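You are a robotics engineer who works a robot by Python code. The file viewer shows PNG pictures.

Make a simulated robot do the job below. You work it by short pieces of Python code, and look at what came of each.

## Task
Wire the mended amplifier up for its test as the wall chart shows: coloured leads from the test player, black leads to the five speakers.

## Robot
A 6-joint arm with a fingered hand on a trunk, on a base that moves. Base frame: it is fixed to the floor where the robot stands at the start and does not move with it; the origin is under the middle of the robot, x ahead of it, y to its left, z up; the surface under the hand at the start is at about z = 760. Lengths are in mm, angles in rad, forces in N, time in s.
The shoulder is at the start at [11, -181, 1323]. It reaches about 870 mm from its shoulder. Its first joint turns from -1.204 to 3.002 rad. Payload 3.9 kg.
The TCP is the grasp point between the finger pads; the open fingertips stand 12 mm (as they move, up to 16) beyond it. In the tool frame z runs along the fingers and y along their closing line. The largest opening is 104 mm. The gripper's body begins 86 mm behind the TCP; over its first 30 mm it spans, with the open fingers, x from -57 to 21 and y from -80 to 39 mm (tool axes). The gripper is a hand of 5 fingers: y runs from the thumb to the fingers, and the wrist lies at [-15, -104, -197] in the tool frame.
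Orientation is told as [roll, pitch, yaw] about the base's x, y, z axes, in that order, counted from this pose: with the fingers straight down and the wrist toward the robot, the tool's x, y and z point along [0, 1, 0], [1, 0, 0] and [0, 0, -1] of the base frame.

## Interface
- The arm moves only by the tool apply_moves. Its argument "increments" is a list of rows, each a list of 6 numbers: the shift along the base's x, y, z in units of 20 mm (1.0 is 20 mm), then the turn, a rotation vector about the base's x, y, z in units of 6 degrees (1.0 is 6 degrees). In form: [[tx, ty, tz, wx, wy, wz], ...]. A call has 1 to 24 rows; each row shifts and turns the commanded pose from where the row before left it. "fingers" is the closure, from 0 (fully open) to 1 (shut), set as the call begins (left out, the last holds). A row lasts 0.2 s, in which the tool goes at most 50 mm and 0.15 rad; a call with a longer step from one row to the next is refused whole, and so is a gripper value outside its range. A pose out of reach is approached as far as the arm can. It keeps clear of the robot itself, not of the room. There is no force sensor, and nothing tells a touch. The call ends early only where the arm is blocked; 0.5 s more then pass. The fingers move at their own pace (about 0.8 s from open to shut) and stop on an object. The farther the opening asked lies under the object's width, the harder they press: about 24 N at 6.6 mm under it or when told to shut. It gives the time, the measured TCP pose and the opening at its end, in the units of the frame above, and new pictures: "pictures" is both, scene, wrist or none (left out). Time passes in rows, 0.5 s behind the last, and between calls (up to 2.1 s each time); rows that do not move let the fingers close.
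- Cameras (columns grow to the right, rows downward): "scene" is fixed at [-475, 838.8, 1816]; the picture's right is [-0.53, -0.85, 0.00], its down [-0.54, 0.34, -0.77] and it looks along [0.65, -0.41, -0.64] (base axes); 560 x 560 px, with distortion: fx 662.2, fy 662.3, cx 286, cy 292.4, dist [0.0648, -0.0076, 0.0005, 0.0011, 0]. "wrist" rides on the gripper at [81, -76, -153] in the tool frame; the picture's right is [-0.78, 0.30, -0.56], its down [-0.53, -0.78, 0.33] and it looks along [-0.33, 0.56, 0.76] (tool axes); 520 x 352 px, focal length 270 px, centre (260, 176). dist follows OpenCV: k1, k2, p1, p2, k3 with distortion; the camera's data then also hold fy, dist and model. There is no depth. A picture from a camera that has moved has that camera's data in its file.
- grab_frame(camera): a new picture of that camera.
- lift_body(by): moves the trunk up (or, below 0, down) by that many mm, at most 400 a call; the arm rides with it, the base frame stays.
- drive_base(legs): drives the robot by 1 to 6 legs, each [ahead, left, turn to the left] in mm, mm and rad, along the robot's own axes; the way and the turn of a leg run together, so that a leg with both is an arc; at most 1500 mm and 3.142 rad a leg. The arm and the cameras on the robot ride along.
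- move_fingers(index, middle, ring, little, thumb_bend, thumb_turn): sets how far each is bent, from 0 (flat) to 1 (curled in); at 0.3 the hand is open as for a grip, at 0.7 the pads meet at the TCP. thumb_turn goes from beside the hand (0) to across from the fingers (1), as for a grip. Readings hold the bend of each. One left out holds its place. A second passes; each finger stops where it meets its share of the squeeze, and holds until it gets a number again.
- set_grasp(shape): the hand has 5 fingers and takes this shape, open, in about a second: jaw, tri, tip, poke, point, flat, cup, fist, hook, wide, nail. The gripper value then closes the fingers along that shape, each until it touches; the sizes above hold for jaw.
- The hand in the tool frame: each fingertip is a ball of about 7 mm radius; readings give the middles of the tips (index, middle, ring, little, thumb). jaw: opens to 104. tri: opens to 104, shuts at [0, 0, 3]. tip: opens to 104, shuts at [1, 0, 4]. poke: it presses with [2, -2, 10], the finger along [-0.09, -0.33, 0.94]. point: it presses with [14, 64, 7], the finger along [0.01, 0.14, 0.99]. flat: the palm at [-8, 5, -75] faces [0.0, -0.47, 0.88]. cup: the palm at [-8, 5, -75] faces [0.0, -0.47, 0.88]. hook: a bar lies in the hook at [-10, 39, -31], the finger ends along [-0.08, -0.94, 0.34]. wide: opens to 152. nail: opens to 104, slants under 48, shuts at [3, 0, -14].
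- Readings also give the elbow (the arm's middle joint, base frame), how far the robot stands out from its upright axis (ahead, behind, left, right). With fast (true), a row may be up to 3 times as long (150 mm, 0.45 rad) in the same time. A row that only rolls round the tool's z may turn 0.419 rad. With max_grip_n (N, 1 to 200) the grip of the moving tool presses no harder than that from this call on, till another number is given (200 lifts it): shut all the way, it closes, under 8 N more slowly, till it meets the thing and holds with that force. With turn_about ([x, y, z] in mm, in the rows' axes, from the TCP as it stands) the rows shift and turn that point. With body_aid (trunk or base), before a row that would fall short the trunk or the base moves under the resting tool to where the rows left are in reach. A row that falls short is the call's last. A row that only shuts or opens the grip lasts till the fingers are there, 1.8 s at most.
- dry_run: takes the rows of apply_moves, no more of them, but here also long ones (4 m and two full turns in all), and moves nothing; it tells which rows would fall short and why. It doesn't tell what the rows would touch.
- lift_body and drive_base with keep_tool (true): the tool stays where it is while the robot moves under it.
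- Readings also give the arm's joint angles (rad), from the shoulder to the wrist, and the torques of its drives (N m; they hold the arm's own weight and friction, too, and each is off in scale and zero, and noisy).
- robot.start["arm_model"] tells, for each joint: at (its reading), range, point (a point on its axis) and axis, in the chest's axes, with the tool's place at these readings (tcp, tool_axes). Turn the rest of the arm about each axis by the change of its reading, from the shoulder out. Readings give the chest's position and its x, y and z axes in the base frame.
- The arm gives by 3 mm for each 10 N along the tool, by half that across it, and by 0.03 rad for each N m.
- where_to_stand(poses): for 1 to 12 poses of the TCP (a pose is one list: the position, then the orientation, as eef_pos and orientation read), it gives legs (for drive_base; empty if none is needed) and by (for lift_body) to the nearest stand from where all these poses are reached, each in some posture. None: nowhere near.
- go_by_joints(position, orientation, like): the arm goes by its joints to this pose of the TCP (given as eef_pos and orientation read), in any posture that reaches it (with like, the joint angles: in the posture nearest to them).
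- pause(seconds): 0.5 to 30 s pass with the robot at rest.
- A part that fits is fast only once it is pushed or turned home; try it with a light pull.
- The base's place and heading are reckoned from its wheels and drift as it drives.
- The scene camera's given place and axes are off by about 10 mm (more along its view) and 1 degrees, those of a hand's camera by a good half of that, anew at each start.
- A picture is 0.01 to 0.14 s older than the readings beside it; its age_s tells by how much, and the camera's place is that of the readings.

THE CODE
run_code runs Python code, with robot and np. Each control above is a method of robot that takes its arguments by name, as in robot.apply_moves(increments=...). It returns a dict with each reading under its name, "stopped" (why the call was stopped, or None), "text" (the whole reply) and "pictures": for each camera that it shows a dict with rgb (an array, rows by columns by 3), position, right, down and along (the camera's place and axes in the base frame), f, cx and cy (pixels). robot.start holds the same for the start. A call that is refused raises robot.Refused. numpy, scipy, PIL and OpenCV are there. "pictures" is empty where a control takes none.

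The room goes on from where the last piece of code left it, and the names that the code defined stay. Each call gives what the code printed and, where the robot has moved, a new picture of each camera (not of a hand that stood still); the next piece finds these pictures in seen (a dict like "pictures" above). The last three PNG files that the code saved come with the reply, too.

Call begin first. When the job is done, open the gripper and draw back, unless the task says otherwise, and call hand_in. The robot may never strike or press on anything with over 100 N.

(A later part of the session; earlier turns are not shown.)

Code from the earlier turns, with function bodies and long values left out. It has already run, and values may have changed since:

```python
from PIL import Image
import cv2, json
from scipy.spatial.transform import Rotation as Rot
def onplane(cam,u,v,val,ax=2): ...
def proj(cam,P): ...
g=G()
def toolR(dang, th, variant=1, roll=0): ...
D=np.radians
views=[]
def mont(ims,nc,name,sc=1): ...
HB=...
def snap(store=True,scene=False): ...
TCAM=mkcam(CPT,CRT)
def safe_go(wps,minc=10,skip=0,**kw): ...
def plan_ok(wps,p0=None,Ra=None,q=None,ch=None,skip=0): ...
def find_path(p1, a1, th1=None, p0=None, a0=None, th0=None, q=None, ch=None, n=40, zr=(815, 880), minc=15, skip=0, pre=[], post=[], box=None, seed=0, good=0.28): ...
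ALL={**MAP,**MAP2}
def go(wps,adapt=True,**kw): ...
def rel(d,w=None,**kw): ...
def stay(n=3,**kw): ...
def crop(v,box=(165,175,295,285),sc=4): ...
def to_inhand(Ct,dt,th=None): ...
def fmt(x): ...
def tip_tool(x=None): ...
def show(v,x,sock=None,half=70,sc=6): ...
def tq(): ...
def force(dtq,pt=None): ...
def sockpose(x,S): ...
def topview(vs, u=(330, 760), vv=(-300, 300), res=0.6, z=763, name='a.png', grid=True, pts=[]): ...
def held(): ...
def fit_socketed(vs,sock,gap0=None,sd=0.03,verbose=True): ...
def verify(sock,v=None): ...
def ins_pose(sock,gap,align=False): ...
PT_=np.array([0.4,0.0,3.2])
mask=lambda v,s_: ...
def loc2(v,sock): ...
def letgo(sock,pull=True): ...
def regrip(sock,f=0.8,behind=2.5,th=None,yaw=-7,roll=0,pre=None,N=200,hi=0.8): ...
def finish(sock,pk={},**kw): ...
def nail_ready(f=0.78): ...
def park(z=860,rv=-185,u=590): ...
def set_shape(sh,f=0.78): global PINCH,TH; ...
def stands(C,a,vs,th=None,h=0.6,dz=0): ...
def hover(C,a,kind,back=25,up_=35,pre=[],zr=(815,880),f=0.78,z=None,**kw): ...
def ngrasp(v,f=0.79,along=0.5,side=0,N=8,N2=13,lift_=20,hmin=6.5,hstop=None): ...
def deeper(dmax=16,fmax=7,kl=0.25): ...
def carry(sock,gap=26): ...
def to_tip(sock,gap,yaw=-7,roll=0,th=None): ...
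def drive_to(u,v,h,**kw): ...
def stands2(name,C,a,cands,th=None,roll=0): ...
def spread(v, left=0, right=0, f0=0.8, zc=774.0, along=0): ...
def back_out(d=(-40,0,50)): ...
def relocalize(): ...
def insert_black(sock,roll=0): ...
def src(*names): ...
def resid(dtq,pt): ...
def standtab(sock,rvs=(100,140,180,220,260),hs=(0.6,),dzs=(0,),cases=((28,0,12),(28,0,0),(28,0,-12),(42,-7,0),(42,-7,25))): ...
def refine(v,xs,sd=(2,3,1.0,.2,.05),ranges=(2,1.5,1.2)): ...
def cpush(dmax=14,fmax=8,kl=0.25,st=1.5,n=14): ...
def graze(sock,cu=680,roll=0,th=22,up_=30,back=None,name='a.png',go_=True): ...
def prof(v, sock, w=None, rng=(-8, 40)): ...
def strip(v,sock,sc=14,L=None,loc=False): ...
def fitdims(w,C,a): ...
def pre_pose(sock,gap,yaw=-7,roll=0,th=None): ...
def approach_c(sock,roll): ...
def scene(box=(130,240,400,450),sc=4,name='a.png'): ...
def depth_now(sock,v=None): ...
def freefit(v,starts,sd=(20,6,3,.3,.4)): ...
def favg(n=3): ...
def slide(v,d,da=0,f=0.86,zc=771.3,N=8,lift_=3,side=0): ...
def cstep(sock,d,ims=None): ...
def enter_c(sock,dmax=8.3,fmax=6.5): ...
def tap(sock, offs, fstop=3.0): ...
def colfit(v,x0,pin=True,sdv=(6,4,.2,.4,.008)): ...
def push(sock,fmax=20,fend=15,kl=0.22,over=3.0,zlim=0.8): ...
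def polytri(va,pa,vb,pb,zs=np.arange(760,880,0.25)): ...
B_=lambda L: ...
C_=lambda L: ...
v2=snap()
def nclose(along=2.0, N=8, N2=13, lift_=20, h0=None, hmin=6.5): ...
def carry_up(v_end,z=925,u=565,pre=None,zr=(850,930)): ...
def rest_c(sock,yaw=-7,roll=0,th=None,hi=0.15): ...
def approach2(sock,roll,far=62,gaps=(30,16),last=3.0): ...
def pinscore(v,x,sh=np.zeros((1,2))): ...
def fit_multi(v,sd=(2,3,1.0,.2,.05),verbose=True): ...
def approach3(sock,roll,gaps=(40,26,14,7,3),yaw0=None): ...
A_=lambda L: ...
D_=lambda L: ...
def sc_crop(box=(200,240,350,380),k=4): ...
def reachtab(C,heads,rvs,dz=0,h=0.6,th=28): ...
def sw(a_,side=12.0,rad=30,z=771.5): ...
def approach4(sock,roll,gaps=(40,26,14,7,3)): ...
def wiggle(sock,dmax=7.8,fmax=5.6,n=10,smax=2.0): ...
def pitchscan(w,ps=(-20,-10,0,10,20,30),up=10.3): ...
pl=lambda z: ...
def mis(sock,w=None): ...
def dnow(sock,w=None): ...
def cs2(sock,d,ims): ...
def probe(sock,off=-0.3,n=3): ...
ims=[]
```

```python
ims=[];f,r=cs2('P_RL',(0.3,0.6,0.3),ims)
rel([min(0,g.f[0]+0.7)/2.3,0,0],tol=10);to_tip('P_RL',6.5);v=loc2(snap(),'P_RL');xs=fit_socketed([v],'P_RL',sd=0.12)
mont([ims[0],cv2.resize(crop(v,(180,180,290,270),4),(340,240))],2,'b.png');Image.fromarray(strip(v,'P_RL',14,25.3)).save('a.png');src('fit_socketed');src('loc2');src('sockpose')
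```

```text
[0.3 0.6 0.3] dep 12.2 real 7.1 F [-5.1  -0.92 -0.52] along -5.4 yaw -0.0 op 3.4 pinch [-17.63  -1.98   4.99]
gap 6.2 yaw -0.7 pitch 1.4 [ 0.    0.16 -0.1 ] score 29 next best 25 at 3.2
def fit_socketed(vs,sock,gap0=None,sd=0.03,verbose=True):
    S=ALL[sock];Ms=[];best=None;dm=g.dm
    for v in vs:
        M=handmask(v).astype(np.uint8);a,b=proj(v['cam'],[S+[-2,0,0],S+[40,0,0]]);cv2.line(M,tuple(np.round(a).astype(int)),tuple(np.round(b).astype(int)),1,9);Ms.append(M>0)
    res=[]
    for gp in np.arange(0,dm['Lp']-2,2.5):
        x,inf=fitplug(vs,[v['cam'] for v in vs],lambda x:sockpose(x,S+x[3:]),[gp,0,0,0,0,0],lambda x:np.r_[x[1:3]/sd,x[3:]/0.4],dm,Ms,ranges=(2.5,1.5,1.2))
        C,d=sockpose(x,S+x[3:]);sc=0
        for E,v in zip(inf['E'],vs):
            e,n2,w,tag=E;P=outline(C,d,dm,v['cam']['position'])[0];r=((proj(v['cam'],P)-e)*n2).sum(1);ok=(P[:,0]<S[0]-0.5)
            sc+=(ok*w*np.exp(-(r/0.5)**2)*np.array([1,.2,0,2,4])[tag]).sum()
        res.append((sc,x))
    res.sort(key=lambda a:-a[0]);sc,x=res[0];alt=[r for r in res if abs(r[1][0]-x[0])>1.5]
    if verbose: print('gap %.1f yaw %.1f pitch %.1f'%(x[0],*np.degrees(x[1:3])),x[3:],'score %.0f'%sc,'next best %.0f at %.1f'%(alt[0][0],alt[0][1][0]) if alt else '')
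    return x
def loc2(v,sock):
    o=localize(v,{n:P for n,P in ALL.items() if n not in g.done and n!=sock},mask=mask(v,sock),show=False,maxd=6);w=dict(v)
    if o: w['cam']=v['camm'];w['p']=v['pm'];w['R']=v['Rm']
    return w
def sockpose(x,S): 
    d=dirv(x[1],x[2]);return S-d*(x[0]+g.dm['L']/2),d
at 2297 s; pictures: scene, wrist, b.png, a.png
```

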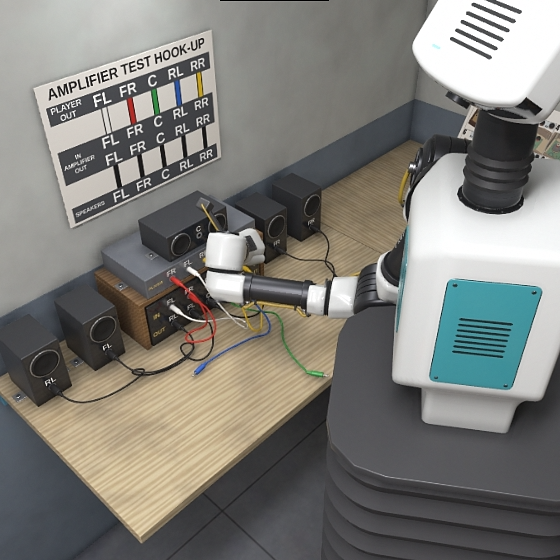

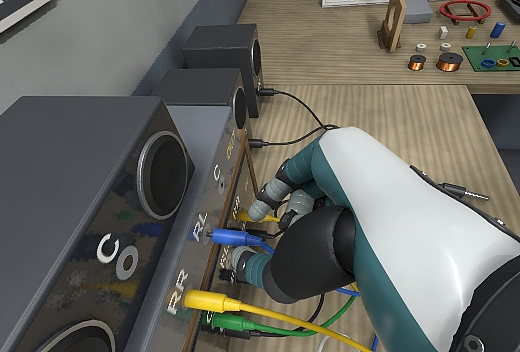

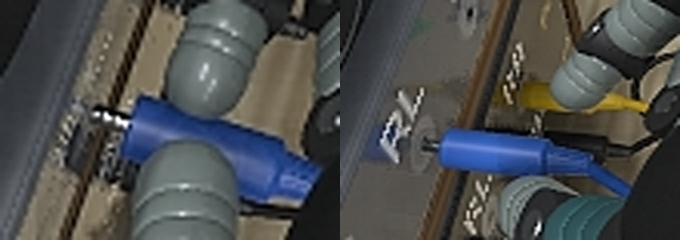

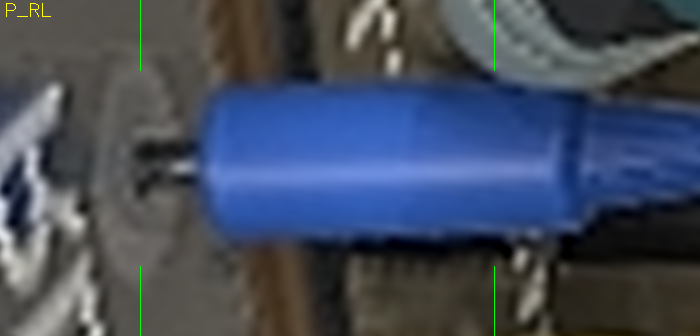

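```python
def findview(p): return min(views[-80:],key=lambda w:np.linalg.norm(w['cp']-p))
va=findview([560,140,935]);vb=findview([463,165,869]);print(va['cp'],vb['cp'])
up_=polytri(va,[(88,268),(110,276),(130,284),(155,293),(180,303),(205,313),(230,323),(255,333)],vb,[(-60,90),(0,125),(50,155),(100,190),(150,228),(175,238),(195,225)],zs=np.arange(760,930,0.25))
lo_=polytri(va,[(172,196),(195,208),(215,224),(235,243)],vb,[(110,92),(130,105),(150,125),(175,165),(192,205),(195,225)],zs=np.arange(760,930,0.25))
R=toolR(D(-7),D(42));
for gap in (45,20,3,-14):
    p=ALL['IN_RL']-[gap+14+12.65+3,0,0]-R@PT_;A=np.array([p+R@np.array(a) for a,r in HB]);rr=np.array([r for a,r in HB])
    for nm,S_ in (('up',up_),('lo',lo_)):
        Q=np.concatenate([np.linspace(S_[i],S_[i+1],8) for i in range(len(S_)-1)]);d=np.linalg.norm(A[:,None]-Q[None],axis=2)-rr[:,None];i,j=np.unravel_index(d.argmin(),d.shape);print(gap,nm,'%.1f'%d[i,j],i,A[i].round(0),Q[j].round(0))
```

```text
[560.09 139.95 935.23] [463.28 165.12 869.33]
[661.4 194.6 907.5] 0.1
[645.9 194.4 904.8] 0.2
[630.2 194.9 905.5] 0.2
[612.5 194.6 902.2] 0.1
[593.8 195.  900.5] 0.2
[575.6 195.  893.5] 0.2
[556.5 194.4 879.8] 0.1
[534.5 193.  856.5] 0.1
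[657.1  97.8 848.8] 1.7
[624.9 108.3 862.5] 0.1
[613.   88.4 788. ] 0.0
[578.2 115.4 823. ] 0.1
45 up -6.9 7 [588. 198. 879.] [581. 195. 896.]
45 lo 15.6 0 [614. 129. 842.] [623. 105. 852.]
20 up -11.6 8 [559. 174. 914.] [573. 195. 892.]
20 lo -1.0 2 [612. 102. 875.] [625. 108. 862.]
3 up -17.1 8 [576. 174. 914.] [583. 195. 896.]
3 lo -5.4 2 [629. 102. 875.] [625. 108. 862.]
-14 up -20.5 8 [593. 174. 914.] [594. 195. 900.]
-14 lo 0.0 2 [646. 102. 875.] [639. 104. 857.]
at 2297 s; pictures: none, as the robot has not moved
```

```python
regrip('P_RL',N=22,behind=3,hi=0.15);stay(2)
TH=D(42);PINCH=PT_.copy()
w0=loc2(snap(),'P_RL');xs=fit_socketed([w0],'P_RL',sd=0.03);C,d=sockpose(xs,ALL['P_RL']+xs[3:]*0.5)
x0=to_inhand(w0['R'].T@(C-w0['p']),w0['R'].T@d);print(fmt(x0),'pinch',to_inhand((g.tips[0]+g.tips[4])/2,np.ones(3)*.5)[:3],g.r['opening'],w0['p']-g.cp)
g.ims.append(show(views[-1],x0,None,50,4));mont(g.ims,4,'c.png')
```

```text
gap 4.1 yaw -1.5 pitch -1.2 [ 0.    0.21 -0.04] score 55 next best 55 at 6.4
 before closing, error [-0.1   0.26  0.49]
 regrip sep 19.5 [ 0.8  9.9  3.8 -0.1 -9.6  1.5] [ 3.67 -1.32 -1.13]
gap 6.9 yaw -0.6 pitch -0.7 [ 0.   -0.04  0.12] score 11 next best 9 at 2.9
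C [ 2.35  0.14 -1.64] yaw 5.2 pitch -1.2 pinch [ 2.08  0.05 -1.56] 6.7 [ 0.4   0.72 -0.66]
at 2306 s; pictures: scene, wrist, c.png
```

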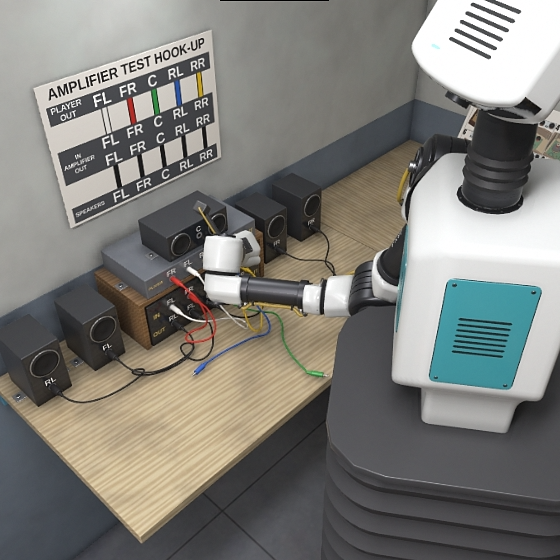

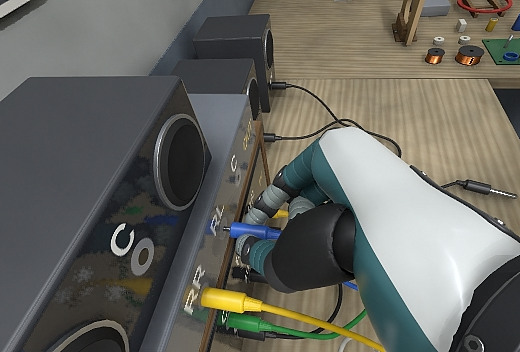

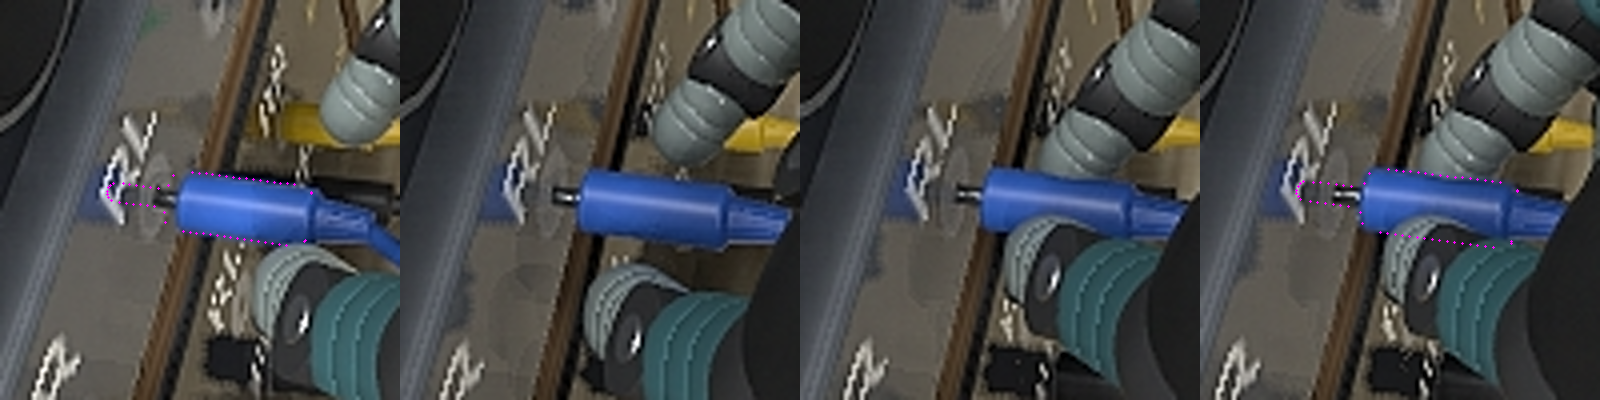

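```python
g.ih0=x0.copy();g.ih=x0.copy();g.T0=tq();ims=[crop(snap(),(195,195,295,265),4)];wref=views[-1]
for i in range(6):
    rel([-2.2,0,0],tol=10,rtol=4);f=force(tq()-g.T0,PT_);w=snap();print(f,g.r['opening'],g.tips[[0,4]].ravel(),w['p']-g.cp);ims.append(crop(w,(195,195,295,265),4))
    if abs(f[0])>9: break
g.hold=True;w=snap();x=fit_multi(w);ims.append(cv2.resize(show(w,x,None,50,4),(400,400))[60:340]);mont(ims,4,'a.png')
```

```text
[ 1.9  -0.74 -0.67] 6.7 [  0.8   9.9   3.8   0.9 -10.6   1.5] [ 0.89  1.46 -1.4 ]
[-2.77 -0.73 -0.23] 6.7 [ 0.8  9.9  3.8  0.7 -9.2  2.3] [-0.11  0.55  0.  ]
[-1.42 -1.08 -0.4 ] 6.7 [ 0.8  9.9  3.8  0.7 -9.2  2.3] [-0.08  0.8   0.35]
[-1.16 -1.03  0.02] 6.7 [ 0.8  9.9  3.8  0.7 -9.2  2.3] [ 0.52  0.72 -0.19]
[-1.8  -0.53  0.4 ] 6.7 [ 0.8  9.9  3.8  0.7 -9.2  2.3] [1.21 0.67 1.02]
[-0.83 -1.29 -0.18] 6.7 [ 0.8  9.9  3.8  0.7 -9.2  2.3] [0.32 1.66 0.02]
multi score 28.6 C [ 2.14  0.08 -1.59] yaw 4.6 pitch -1.0 pin 0.56
at 2310 s; pictures: scene, wrist, a.png
```

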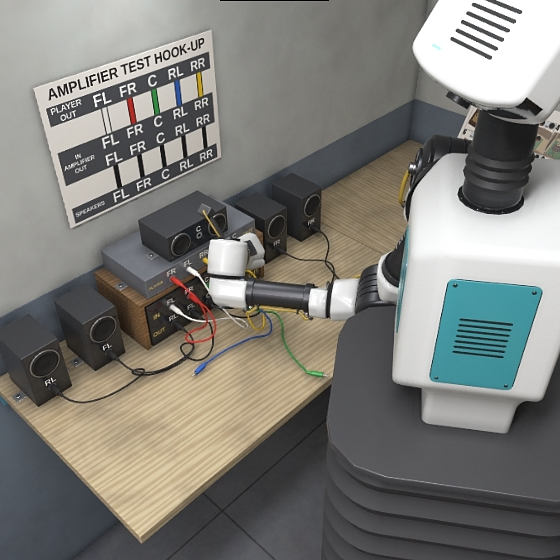

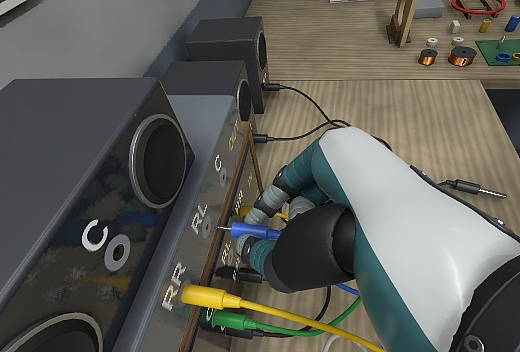

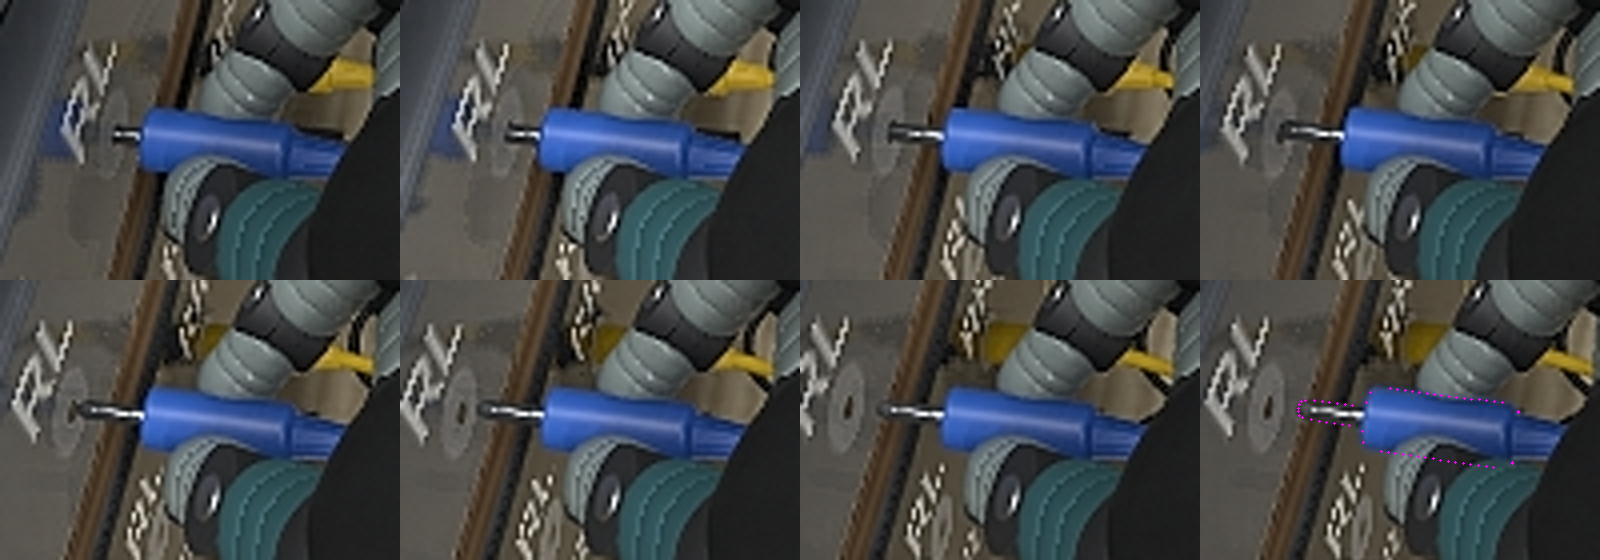

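```python
wref=w;xref=x.copy();g.ih=x.copy();g.roll=0.;p,R=ins_pose('IN_RL',40,True);R0_=g.cR.copy();print(p,np.degrees(Rot.from_matrix(R@R0_.T).as_rotvec()))
wps=[(g.cp+[-25,-8,0],R0_),(p+[0,-26,62],R0_),(p+[0,-26,16],R0_),(p+[0,0,4],R0_)];print(plan_ok(wps,skip=2))
ims=[]
for wp in wps:
    safe_go([wp],skip=2,minc=2,step=9,hold=1);w=snap();print(g.r['opening'],g.tips[[0,4]].ravel());ims.append(w['rgb']);held()
mont(ims,2,'a.png');x=fit_multi(w)
```

```text
[623.69 144.09 841.55] [-0.07 -0.16  1.33]
(np.float64(0.29677190299798895), (30.4, 50, 21), array([ 0.05,  0.25,  0.  ,  1.27, -0.71, -1.35,  2.71]))
6.7 [ 0.8  9.9  3.8  0.7 -9.2  2.3]
6.7 [ 0.8  9.9  3.8  0.7 -9.2  2.3]
6.7 [ 0.8  9.9  3.8  0.7 -9.2  2.3]
6.7 [ 0.7  8.8  3.5  1.  -9.3  3.2]
multi score 27.5 C [ 2.79 -0.09 -1.64] yaw 3.1 pitch -1.3 pin 0.46
at 2316 s; pictures: scene, wrist, a.png
```

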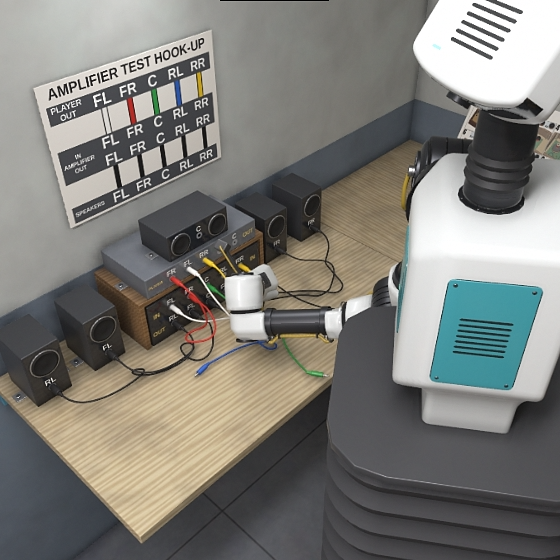

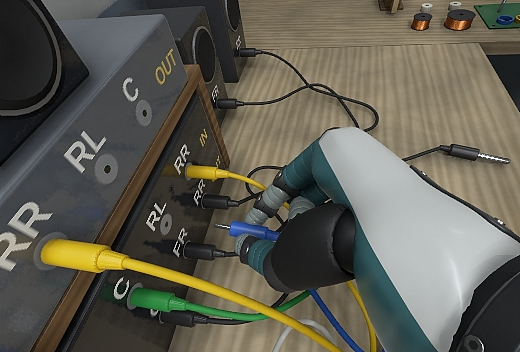

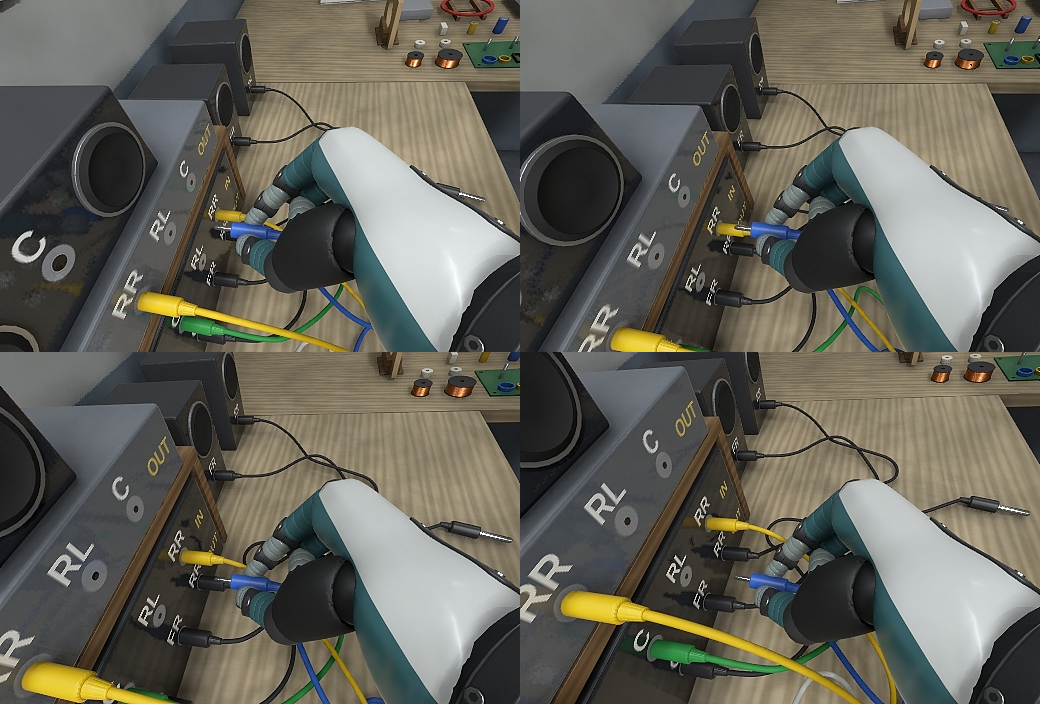

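```python
w=snap();x=fit_multi(w);w2=snap();x2=fit_multi(w2)
mont([crop(k,(205,205,295,255),8) for k in (wref,w)]+[cv2.resize(show(k,xref,None,45,8),(720,720))[160:560] for k in (wref,w)],2,'a.png')
```

```text
multi score 27.4 C [ 2.8   0.14 -1.67] yaw 1.2 pitch -1.4 pin 0.62
multi score 27.4 C [ 2.78 -0.08 -1.65] yaw 3.0 pitch -1.3 pin 0.46
at 2316 s; pictures: a.png
```

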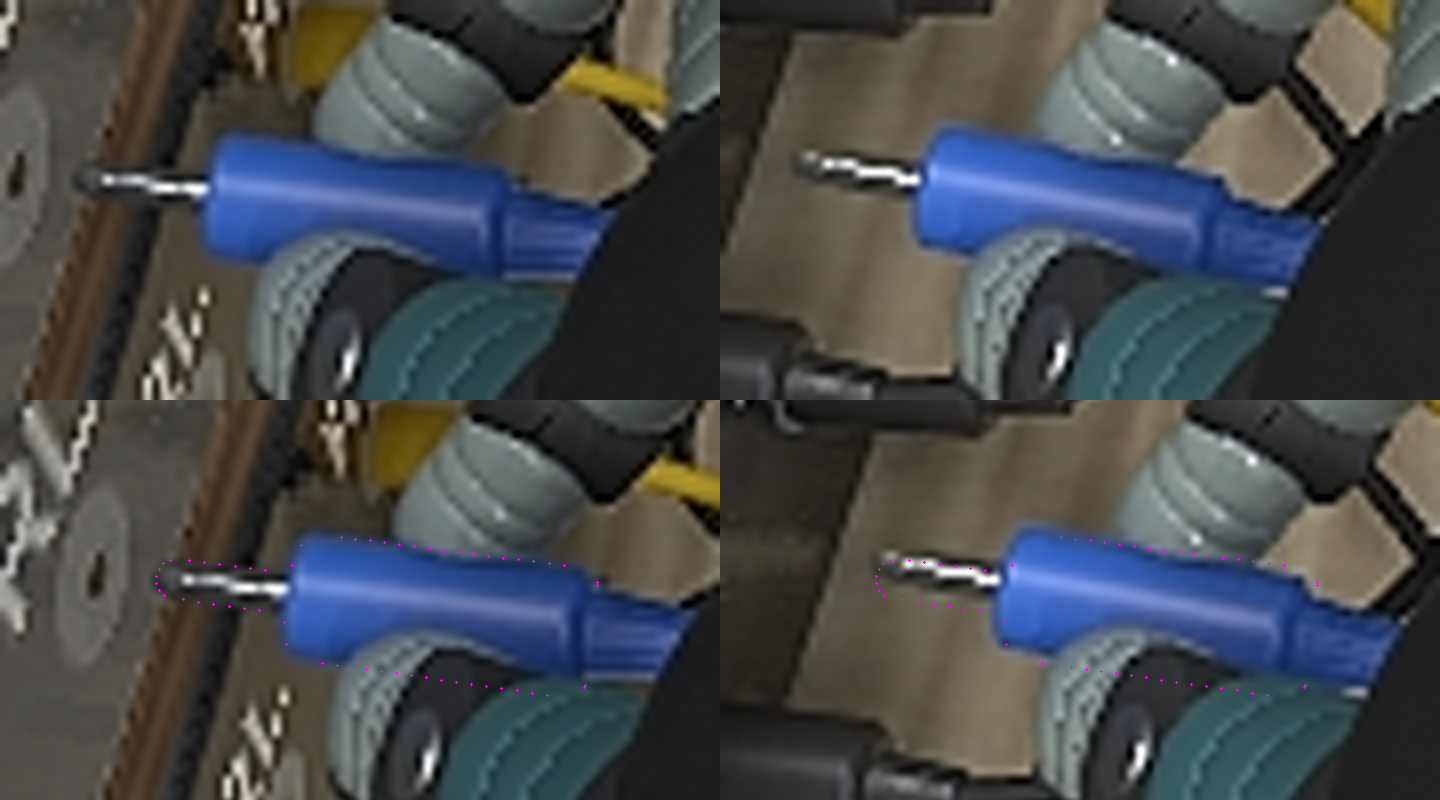

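```python
g.ih=x.copy();v=approach4('IN_RL',0,gaps=(28,19,12,7,3))
```

```text
C [ 2.93  0.45 -1.61] yaw 0.4 pitch -1.0 sc 31 rings 3 tip-sock [-42.13   0.1    1.05] dir -0.8 0.5
   C [ 2.45  0.17 -1.67] yaw 3.5 pitch -1.4 sc 24 rings 3 tip-sock [-28.44   1.21  -0.87] dir 2.2 0.1
   C [ 2.53  0.16 -1.69] yaw 3.0 pitch -1.4 sc 25 rings 3 tip-sock [-18.77  -0.01  -0.17] dir 1.7 0.1
   C [ 2.57 -0.3  -1.65] yaw 5.6 pitch -1.3 sc 27 rings 0 tip-sock [-12.01   0.05  -0.04] dir 2.0 0.2
   C [ 2.55  0.29 -1.69] yaw 2.9 pitch -1.2 sc 24 rings 0 tip-sock [-6.95 -0.    0.02] dir 2.0 0.2
   C [ 2.7   0.32 -1.65] yaw 2.1 pitch -1.1 sc 27 rings 0 tip-sock [-2.93 -0.05  0.03] dir 1.7 0.3
(6.0, 50, 0) op 6.7
at 2323 s; pictures: scene, wrist, a.png
```

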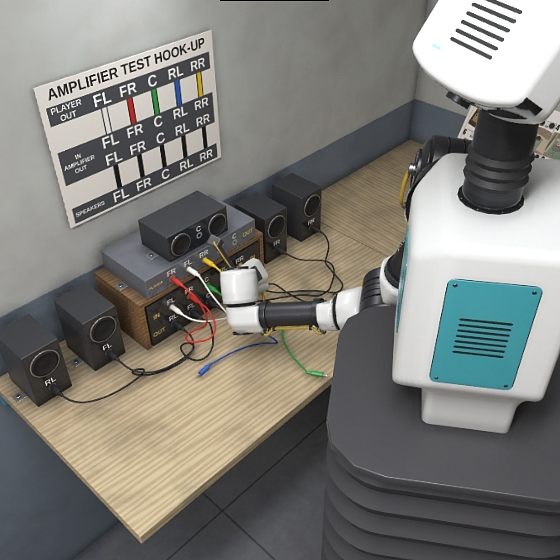

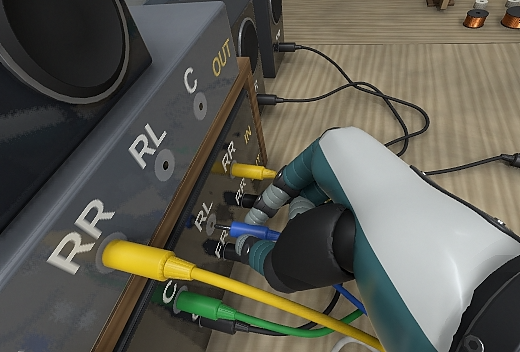

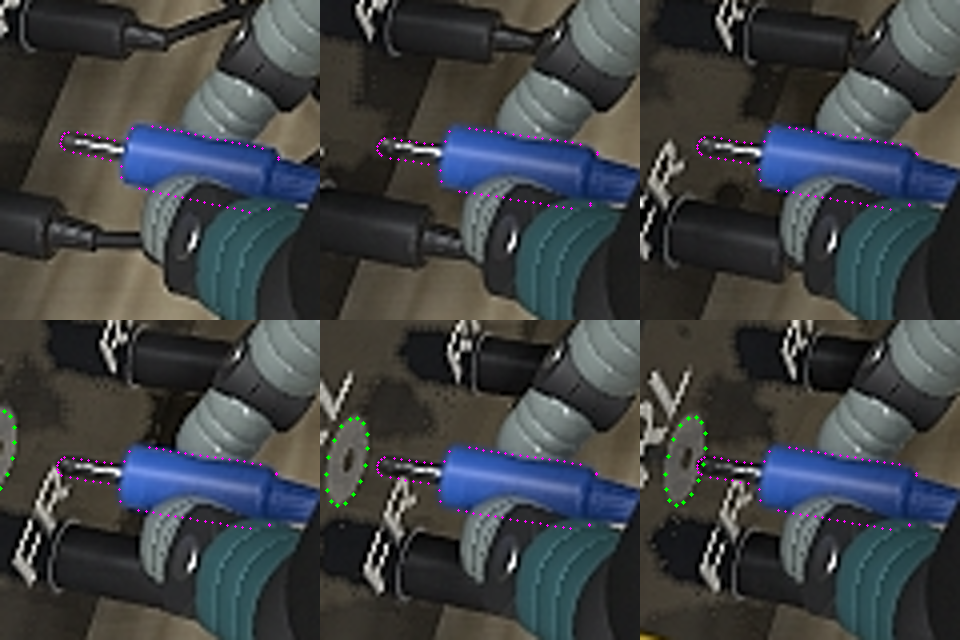

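```python
w=snap();S=ALL['IN_RL'];im=crop(w,(195,212,245,242),20);uv=proj(w['cam'],[S,S-[3,0,0],S-[17,0,0]]);tp=proj(TCAM,[tip_tool()])[0];print(uv,tp)
for q_ in uv: cv2.circle(im,(int((q_[0]-195+.5)*20),int((q_[1]-212+.5)*20)),4,(0,255,0),-1)
Image.fromarray(im).save('a.png')
```

```text
[[210.99 224.87]
 [214.77 225.58]
 [232.8  228.97]] [214.03 225.82]
at 2323 s; pictures: a.png
```

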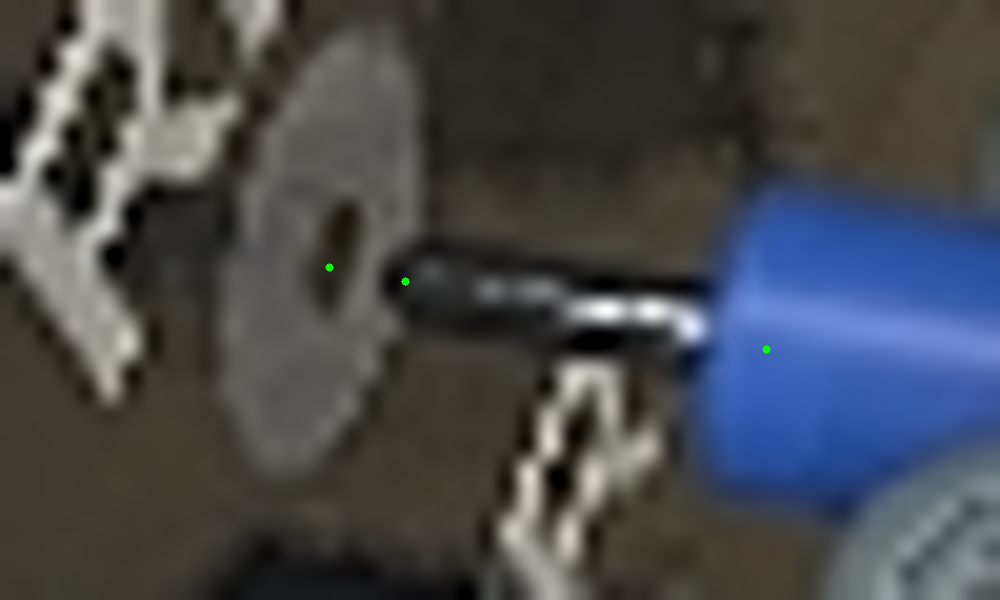

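```python
rel([0,-0.45,0.2],tol=10);g.dep=-2.6;probe('IN_RL',0)
```

```text
[3.4 0.  0. ] dep 0.8 real 0.0 F [ 1.33 -1.04 -0.71] along 2.4 yaw 3.5 op 5.6 pinch [-27.13  -0.42  -0.46]
[1. 0. 0.] dep 1.8 real 2.4 F [-0.39 -0.63 -0.11] along 2.4 yaw 2.7 op 5.6 pinch [-24.72  -1.79  -1.05]
[1. 0. 0.] dep 2.8 real 2.7 F [ 0.48 -1.65 -0.77] along 2.3 yaw 4.9 op 5.7 pinch [-24.33  -1.41  -0.76]
[1. 0. 0.] dep 3.8 real 2.8 F [-1.8  -0.39 -0.2 ] along 2.3 yaw 3.3 op 6.2 pinch [-23.72  -1.22  -0.41]
at 2328 s; pictures: scene, wrist, b.png
```

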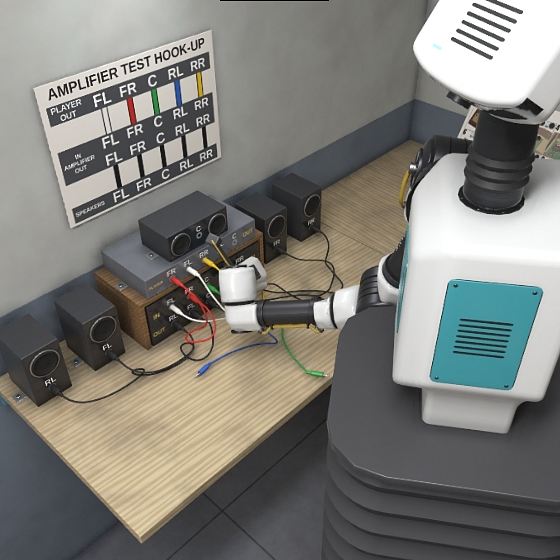

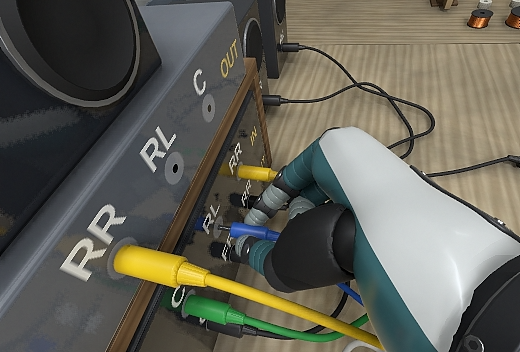

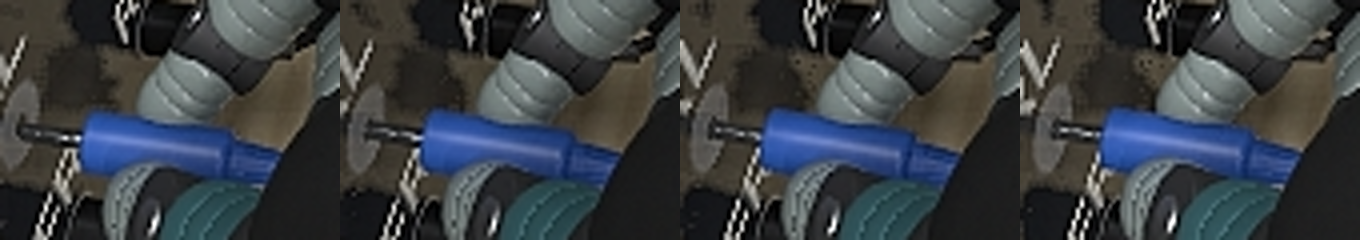

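```python
ims=[]
for d_ in [(1.0,0.6,0.3),(1.3,0.3,0.1),(1.3,0,0),(1.3,0,0),(1.3,0,0),(1.3,0,0)]:
    f,r=cs2('IN_RL',d_,ims)
    if g.r['opening']<4.5 or -f[0]>7.5 or r>8: break
mont(ims,4,'b.png')
```

```text
[1.  0.6 0.3] dep 4.8 real 3.3 F [-2.32 -0.09 -0.49] along 2.3 yaw 7.1 op 6.2 pinch [-23.45  -1.71  -0.09]
[1.3 0.3 0.1] dep 6.1 real 3.7 F [-2.88 -0.78 -0.53] along 1.9 yaw 5.5 op 6.2 pinch [-22.76  -1.7    0.15]
[1.3 0.  0. ] dep 7.4 real 4.0 F [-4.15 -0.73 -0.31] along 1.8 yaw 5.6 op 6.2 pinch [-22.32  -1.57   0.34]
[1.3 0.  0. ] dep 8.7 real 6.9 F [-3.08 -0.69 -0.6 ] along 2.3 yaw 8.2 op 6.2 pinch [-19.78  -1.28  -0.44]
[1.3 0.  0. ] dep 10.0 real 7.0 F [-3.59 -0.88 -0.91] along 2.0 yaw 6.6 op 6.2 pinch [-19.49  -1.33  -0.75]
[1.3 0.  0. ] dep 11.3 real 7.0 F [-5.47 -0.84 -0.46] along 1.8 yaw 3.4 op 6.2 pinch [-19.35  -1.02   0.85]
at 2333 s; pictures: scene, wrist, b.png
```

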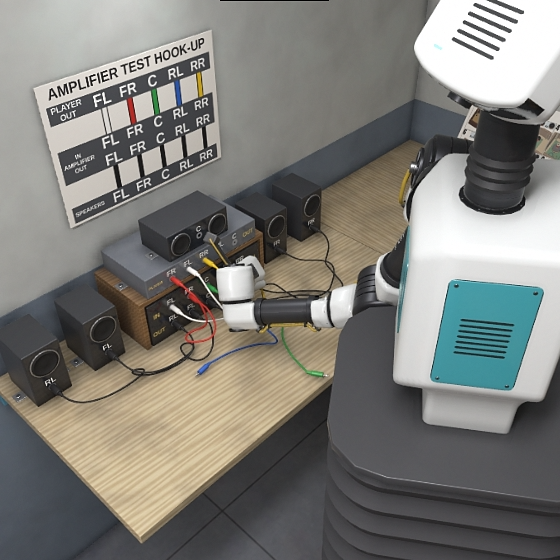

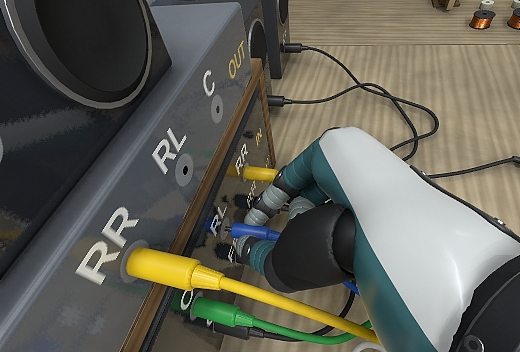

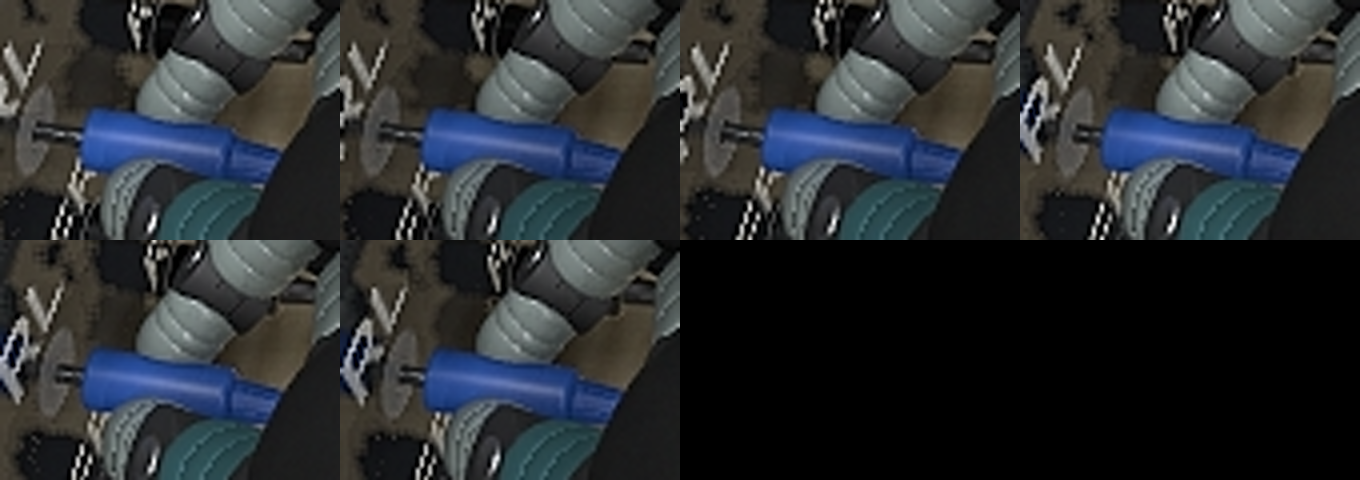

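```python
rel([-1.8,0,0],tol=10);g.gap=6.5;g.ims=[];push('IN_RL',fend=16,fmax=21,over=2.0)
ok=g.tips[0][1]-g.tips[4][1]>14
f=g.f;back=max(0,-f[0])/2.6;rel([-back,0,0],tol=14,step=4);f=force(tq()-g.T0,PT_)
for i in range(5):
    if f[0]>(1.8 if ok else -1): break
    rel([-1.2,0,0],tol=14);f=force(tq()-g.T0,PT_)
print('  pull',f);rel([1,0,0],tol=14);stay(4,fingers=0.8);g.hold=False;rel([-22,-3,14],hold=2,step=8)
v=snap();x,im=verify('IN_RL',v);g.ims+=[im,crop(v,(170,180,270,280))];mont(g.ims,3,'c.png')
mont([strip(v,n,12,25.3) for n in ('IN_RL','IN_RR','IN_C','P_RR')],2,'a.png')
```

```text
push adv:moved/F 4:2.2/6N 6:2.5/9N 8:3.7/9N 10:7.4/7N 14:7.6/12N 16:9.7/14N 18:11.6/14N 20:11.7/15N 22:11.9/22N lat [1.77 0.8 ] F [-21.61   1.38   5.89] [ 0.7  8.5  2.9 -3.7 -9.2  1.9]
  pull [ 3.66 -2.96  0.17]
 rings 2 res 0.05 dev [-0.13  1.02 -0.51]
gap 0.2 yaw 0.2 pitch -0.0 [ 0.   -0.14 -0.08] score 23 next best 17 at 4.1
 GAP IN_RL 0.21 [ 0.37 -0.07] [ 0.   -0.04  0.01]
at 2345 s; pictures: scene, wrist, c.png, a.png
```

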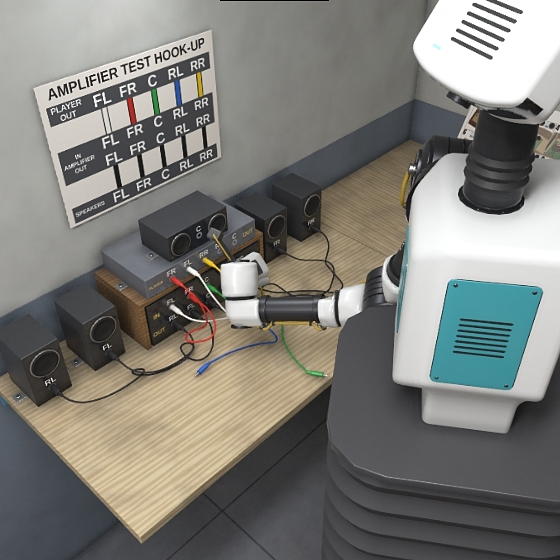

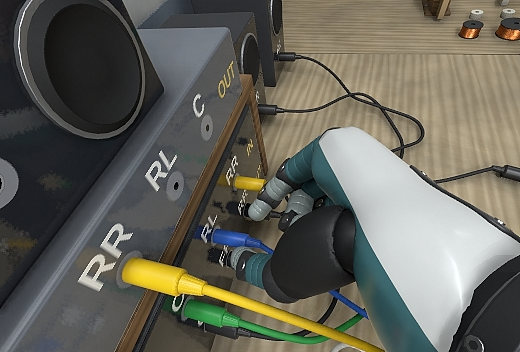

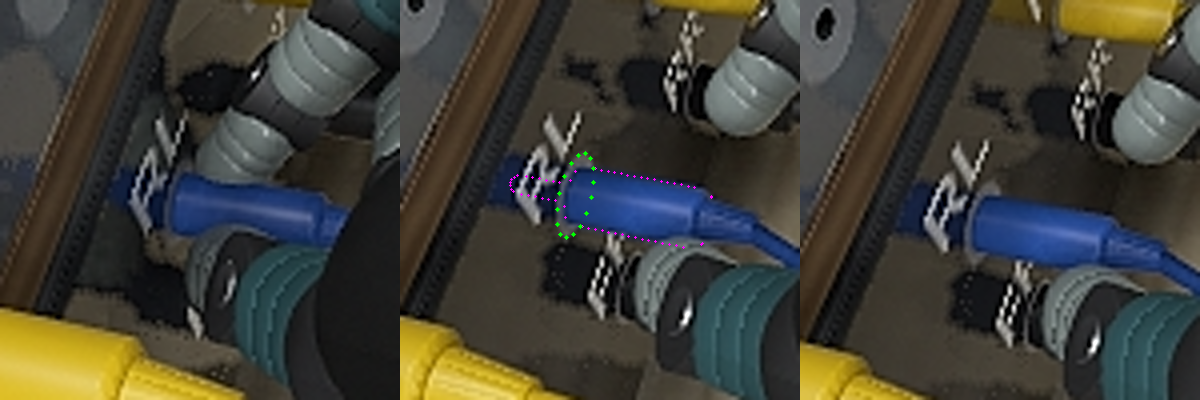

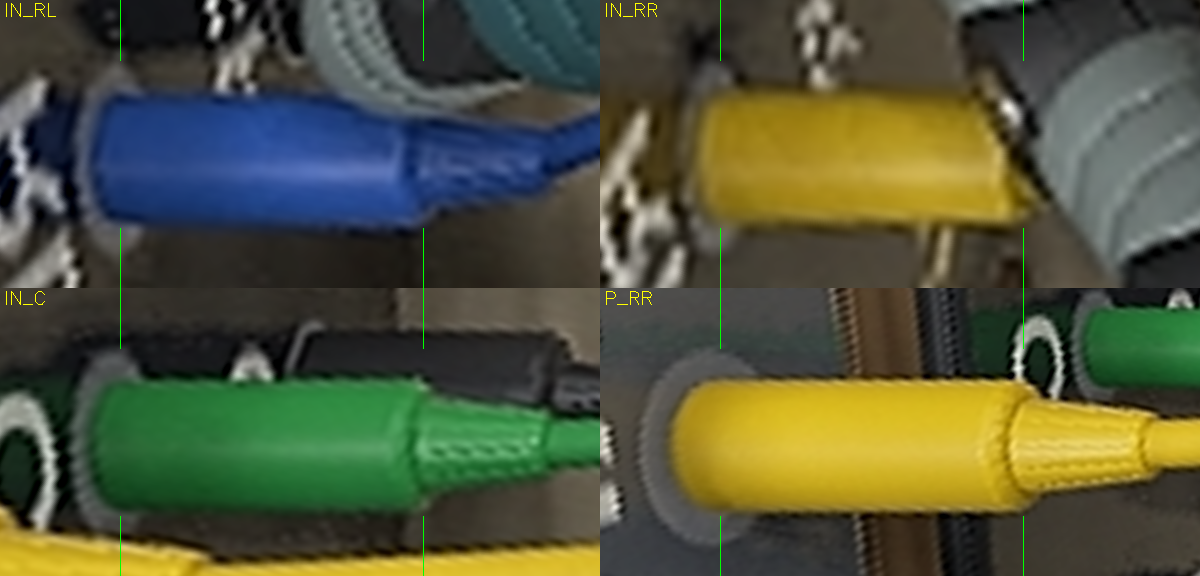

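```python
g.done['IN_RL']='x'
safe_go([(g.cp+[-35,-18,14],g.cR),(g.cp+[-60,-26,70],g.cR),(g.cp+[-85,-10,95],toolR(0,D(30)))],skip=2,minc=0,step=14)
set_shape('nail');scene((150,250,350,450),5,'a.png');reachtab([510,330],(60,90,105,120),(0,50,100))
```

```text
rv    0  0.03  0.20  0.31  0.40
rv   50  0.15  0.32  0.43  0.52
rv  100  0.26  0.44  0.52  0.54
at 2351 s; pictures: scene, wrist, a.png
```

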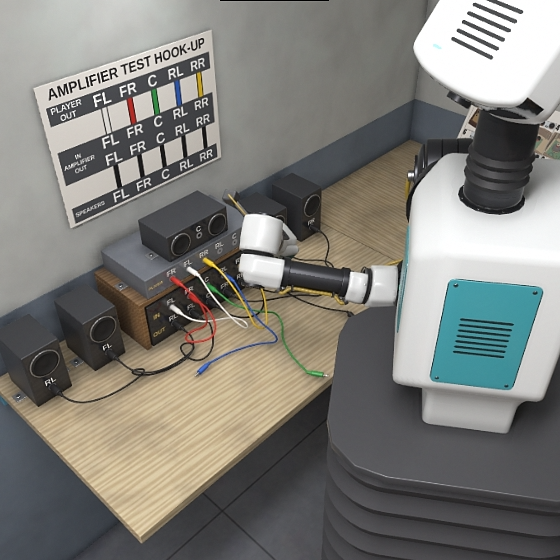

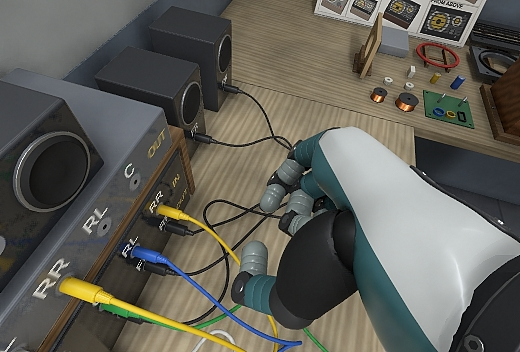

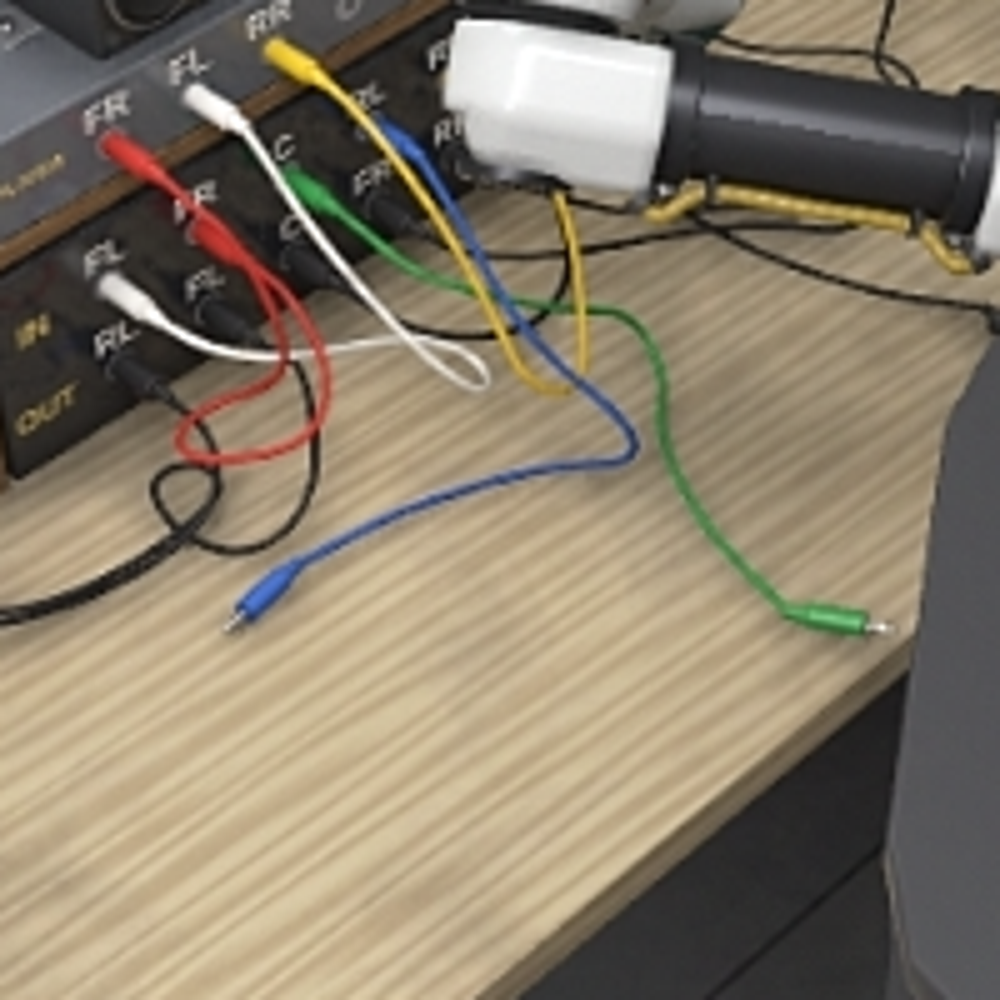

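```python
go([(g.cp+[-50,30,0],g.cR)]);drive_to(15,425,0.6)
wps=find_path([465,320,880],D(105),zr=(900,950),skip=2,n=60);go(wps,hold=2,fingers=0.78);v1=snap()
rel([-15,-50,0],hold=2);v2=snap();topview([v1,v2],u=(400,700),vv=(180,460),res=0.4,z=765,name='a.png')
mont([v1['rgb'],v2['rgb']],1,'b.png')
```

```text
base [ 14.88 422.     0.6 ] tcp [526.94 250.67 953.43]
path q 0.27 (102.8, 4, 23) [array([496., 285., 917.]), array([465., 320., 880.])]
IK fail at 1 of 2 [449.26 270.41 879.07]
Traceback (most recent call last):
  File "code318", line 3, in <module>
    rel([-15,-50,0],hold=2);v2=snap();topview([v1,v2],u=(400,700),vv=(180,460),res=0.4,z=765,name='a.png')
    ~~~^^^^^^^^^^^^^^^^^^^^
  File "code30", line 12, in rel
    return go([(g.cp+np.array(d,float),R)],**kw)
  File "code30", line 4, in go
    r=_go(wps,**kw)
  File "code15", line 6, in go
    check(P); raise RuntimeError('path not ok')
              ^^^^^^^^^^^^^^^^^^^^^^^^^^^^^^^^^
RuntimeError: path not ok
at 2358 s; pictures: scene, wrist
```

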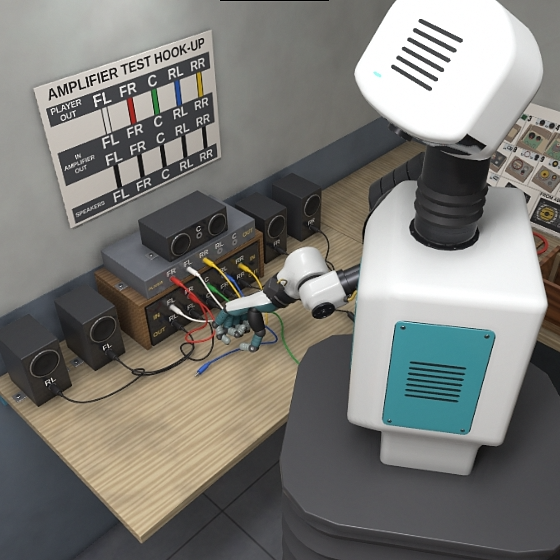

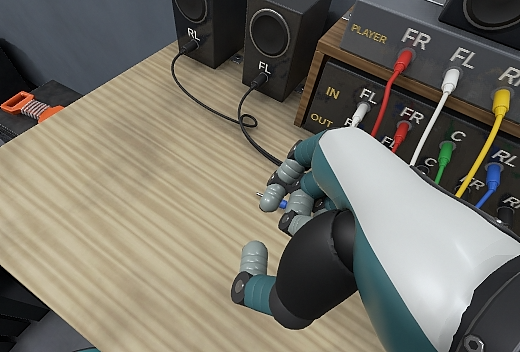

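```python
print(onplane(v1['cam'],280,203,765.5),onplane(v1['cam'],257,194,765.5))
safe_go([(np.array([515,300,905.]),toolR(D(95),TH))],skip=2,hold=2);v2=snap()
safe_go([(np.array([510,320,925.]),toolR(D(55),TH))],skip=2,hold=2);v3=snap()
topview([v2,v3],u=(400,700),vv=(180,460),res=0.4,z=765,name='a.png');mont([v2['rgb'],v3['rgb']],1,'b.png')
```

```text
[557.34 328.17 765.5 ] [551.83 358.07 765.5 ]
at 2361 s; pictures: scene, wrist, a.png, b.png
```

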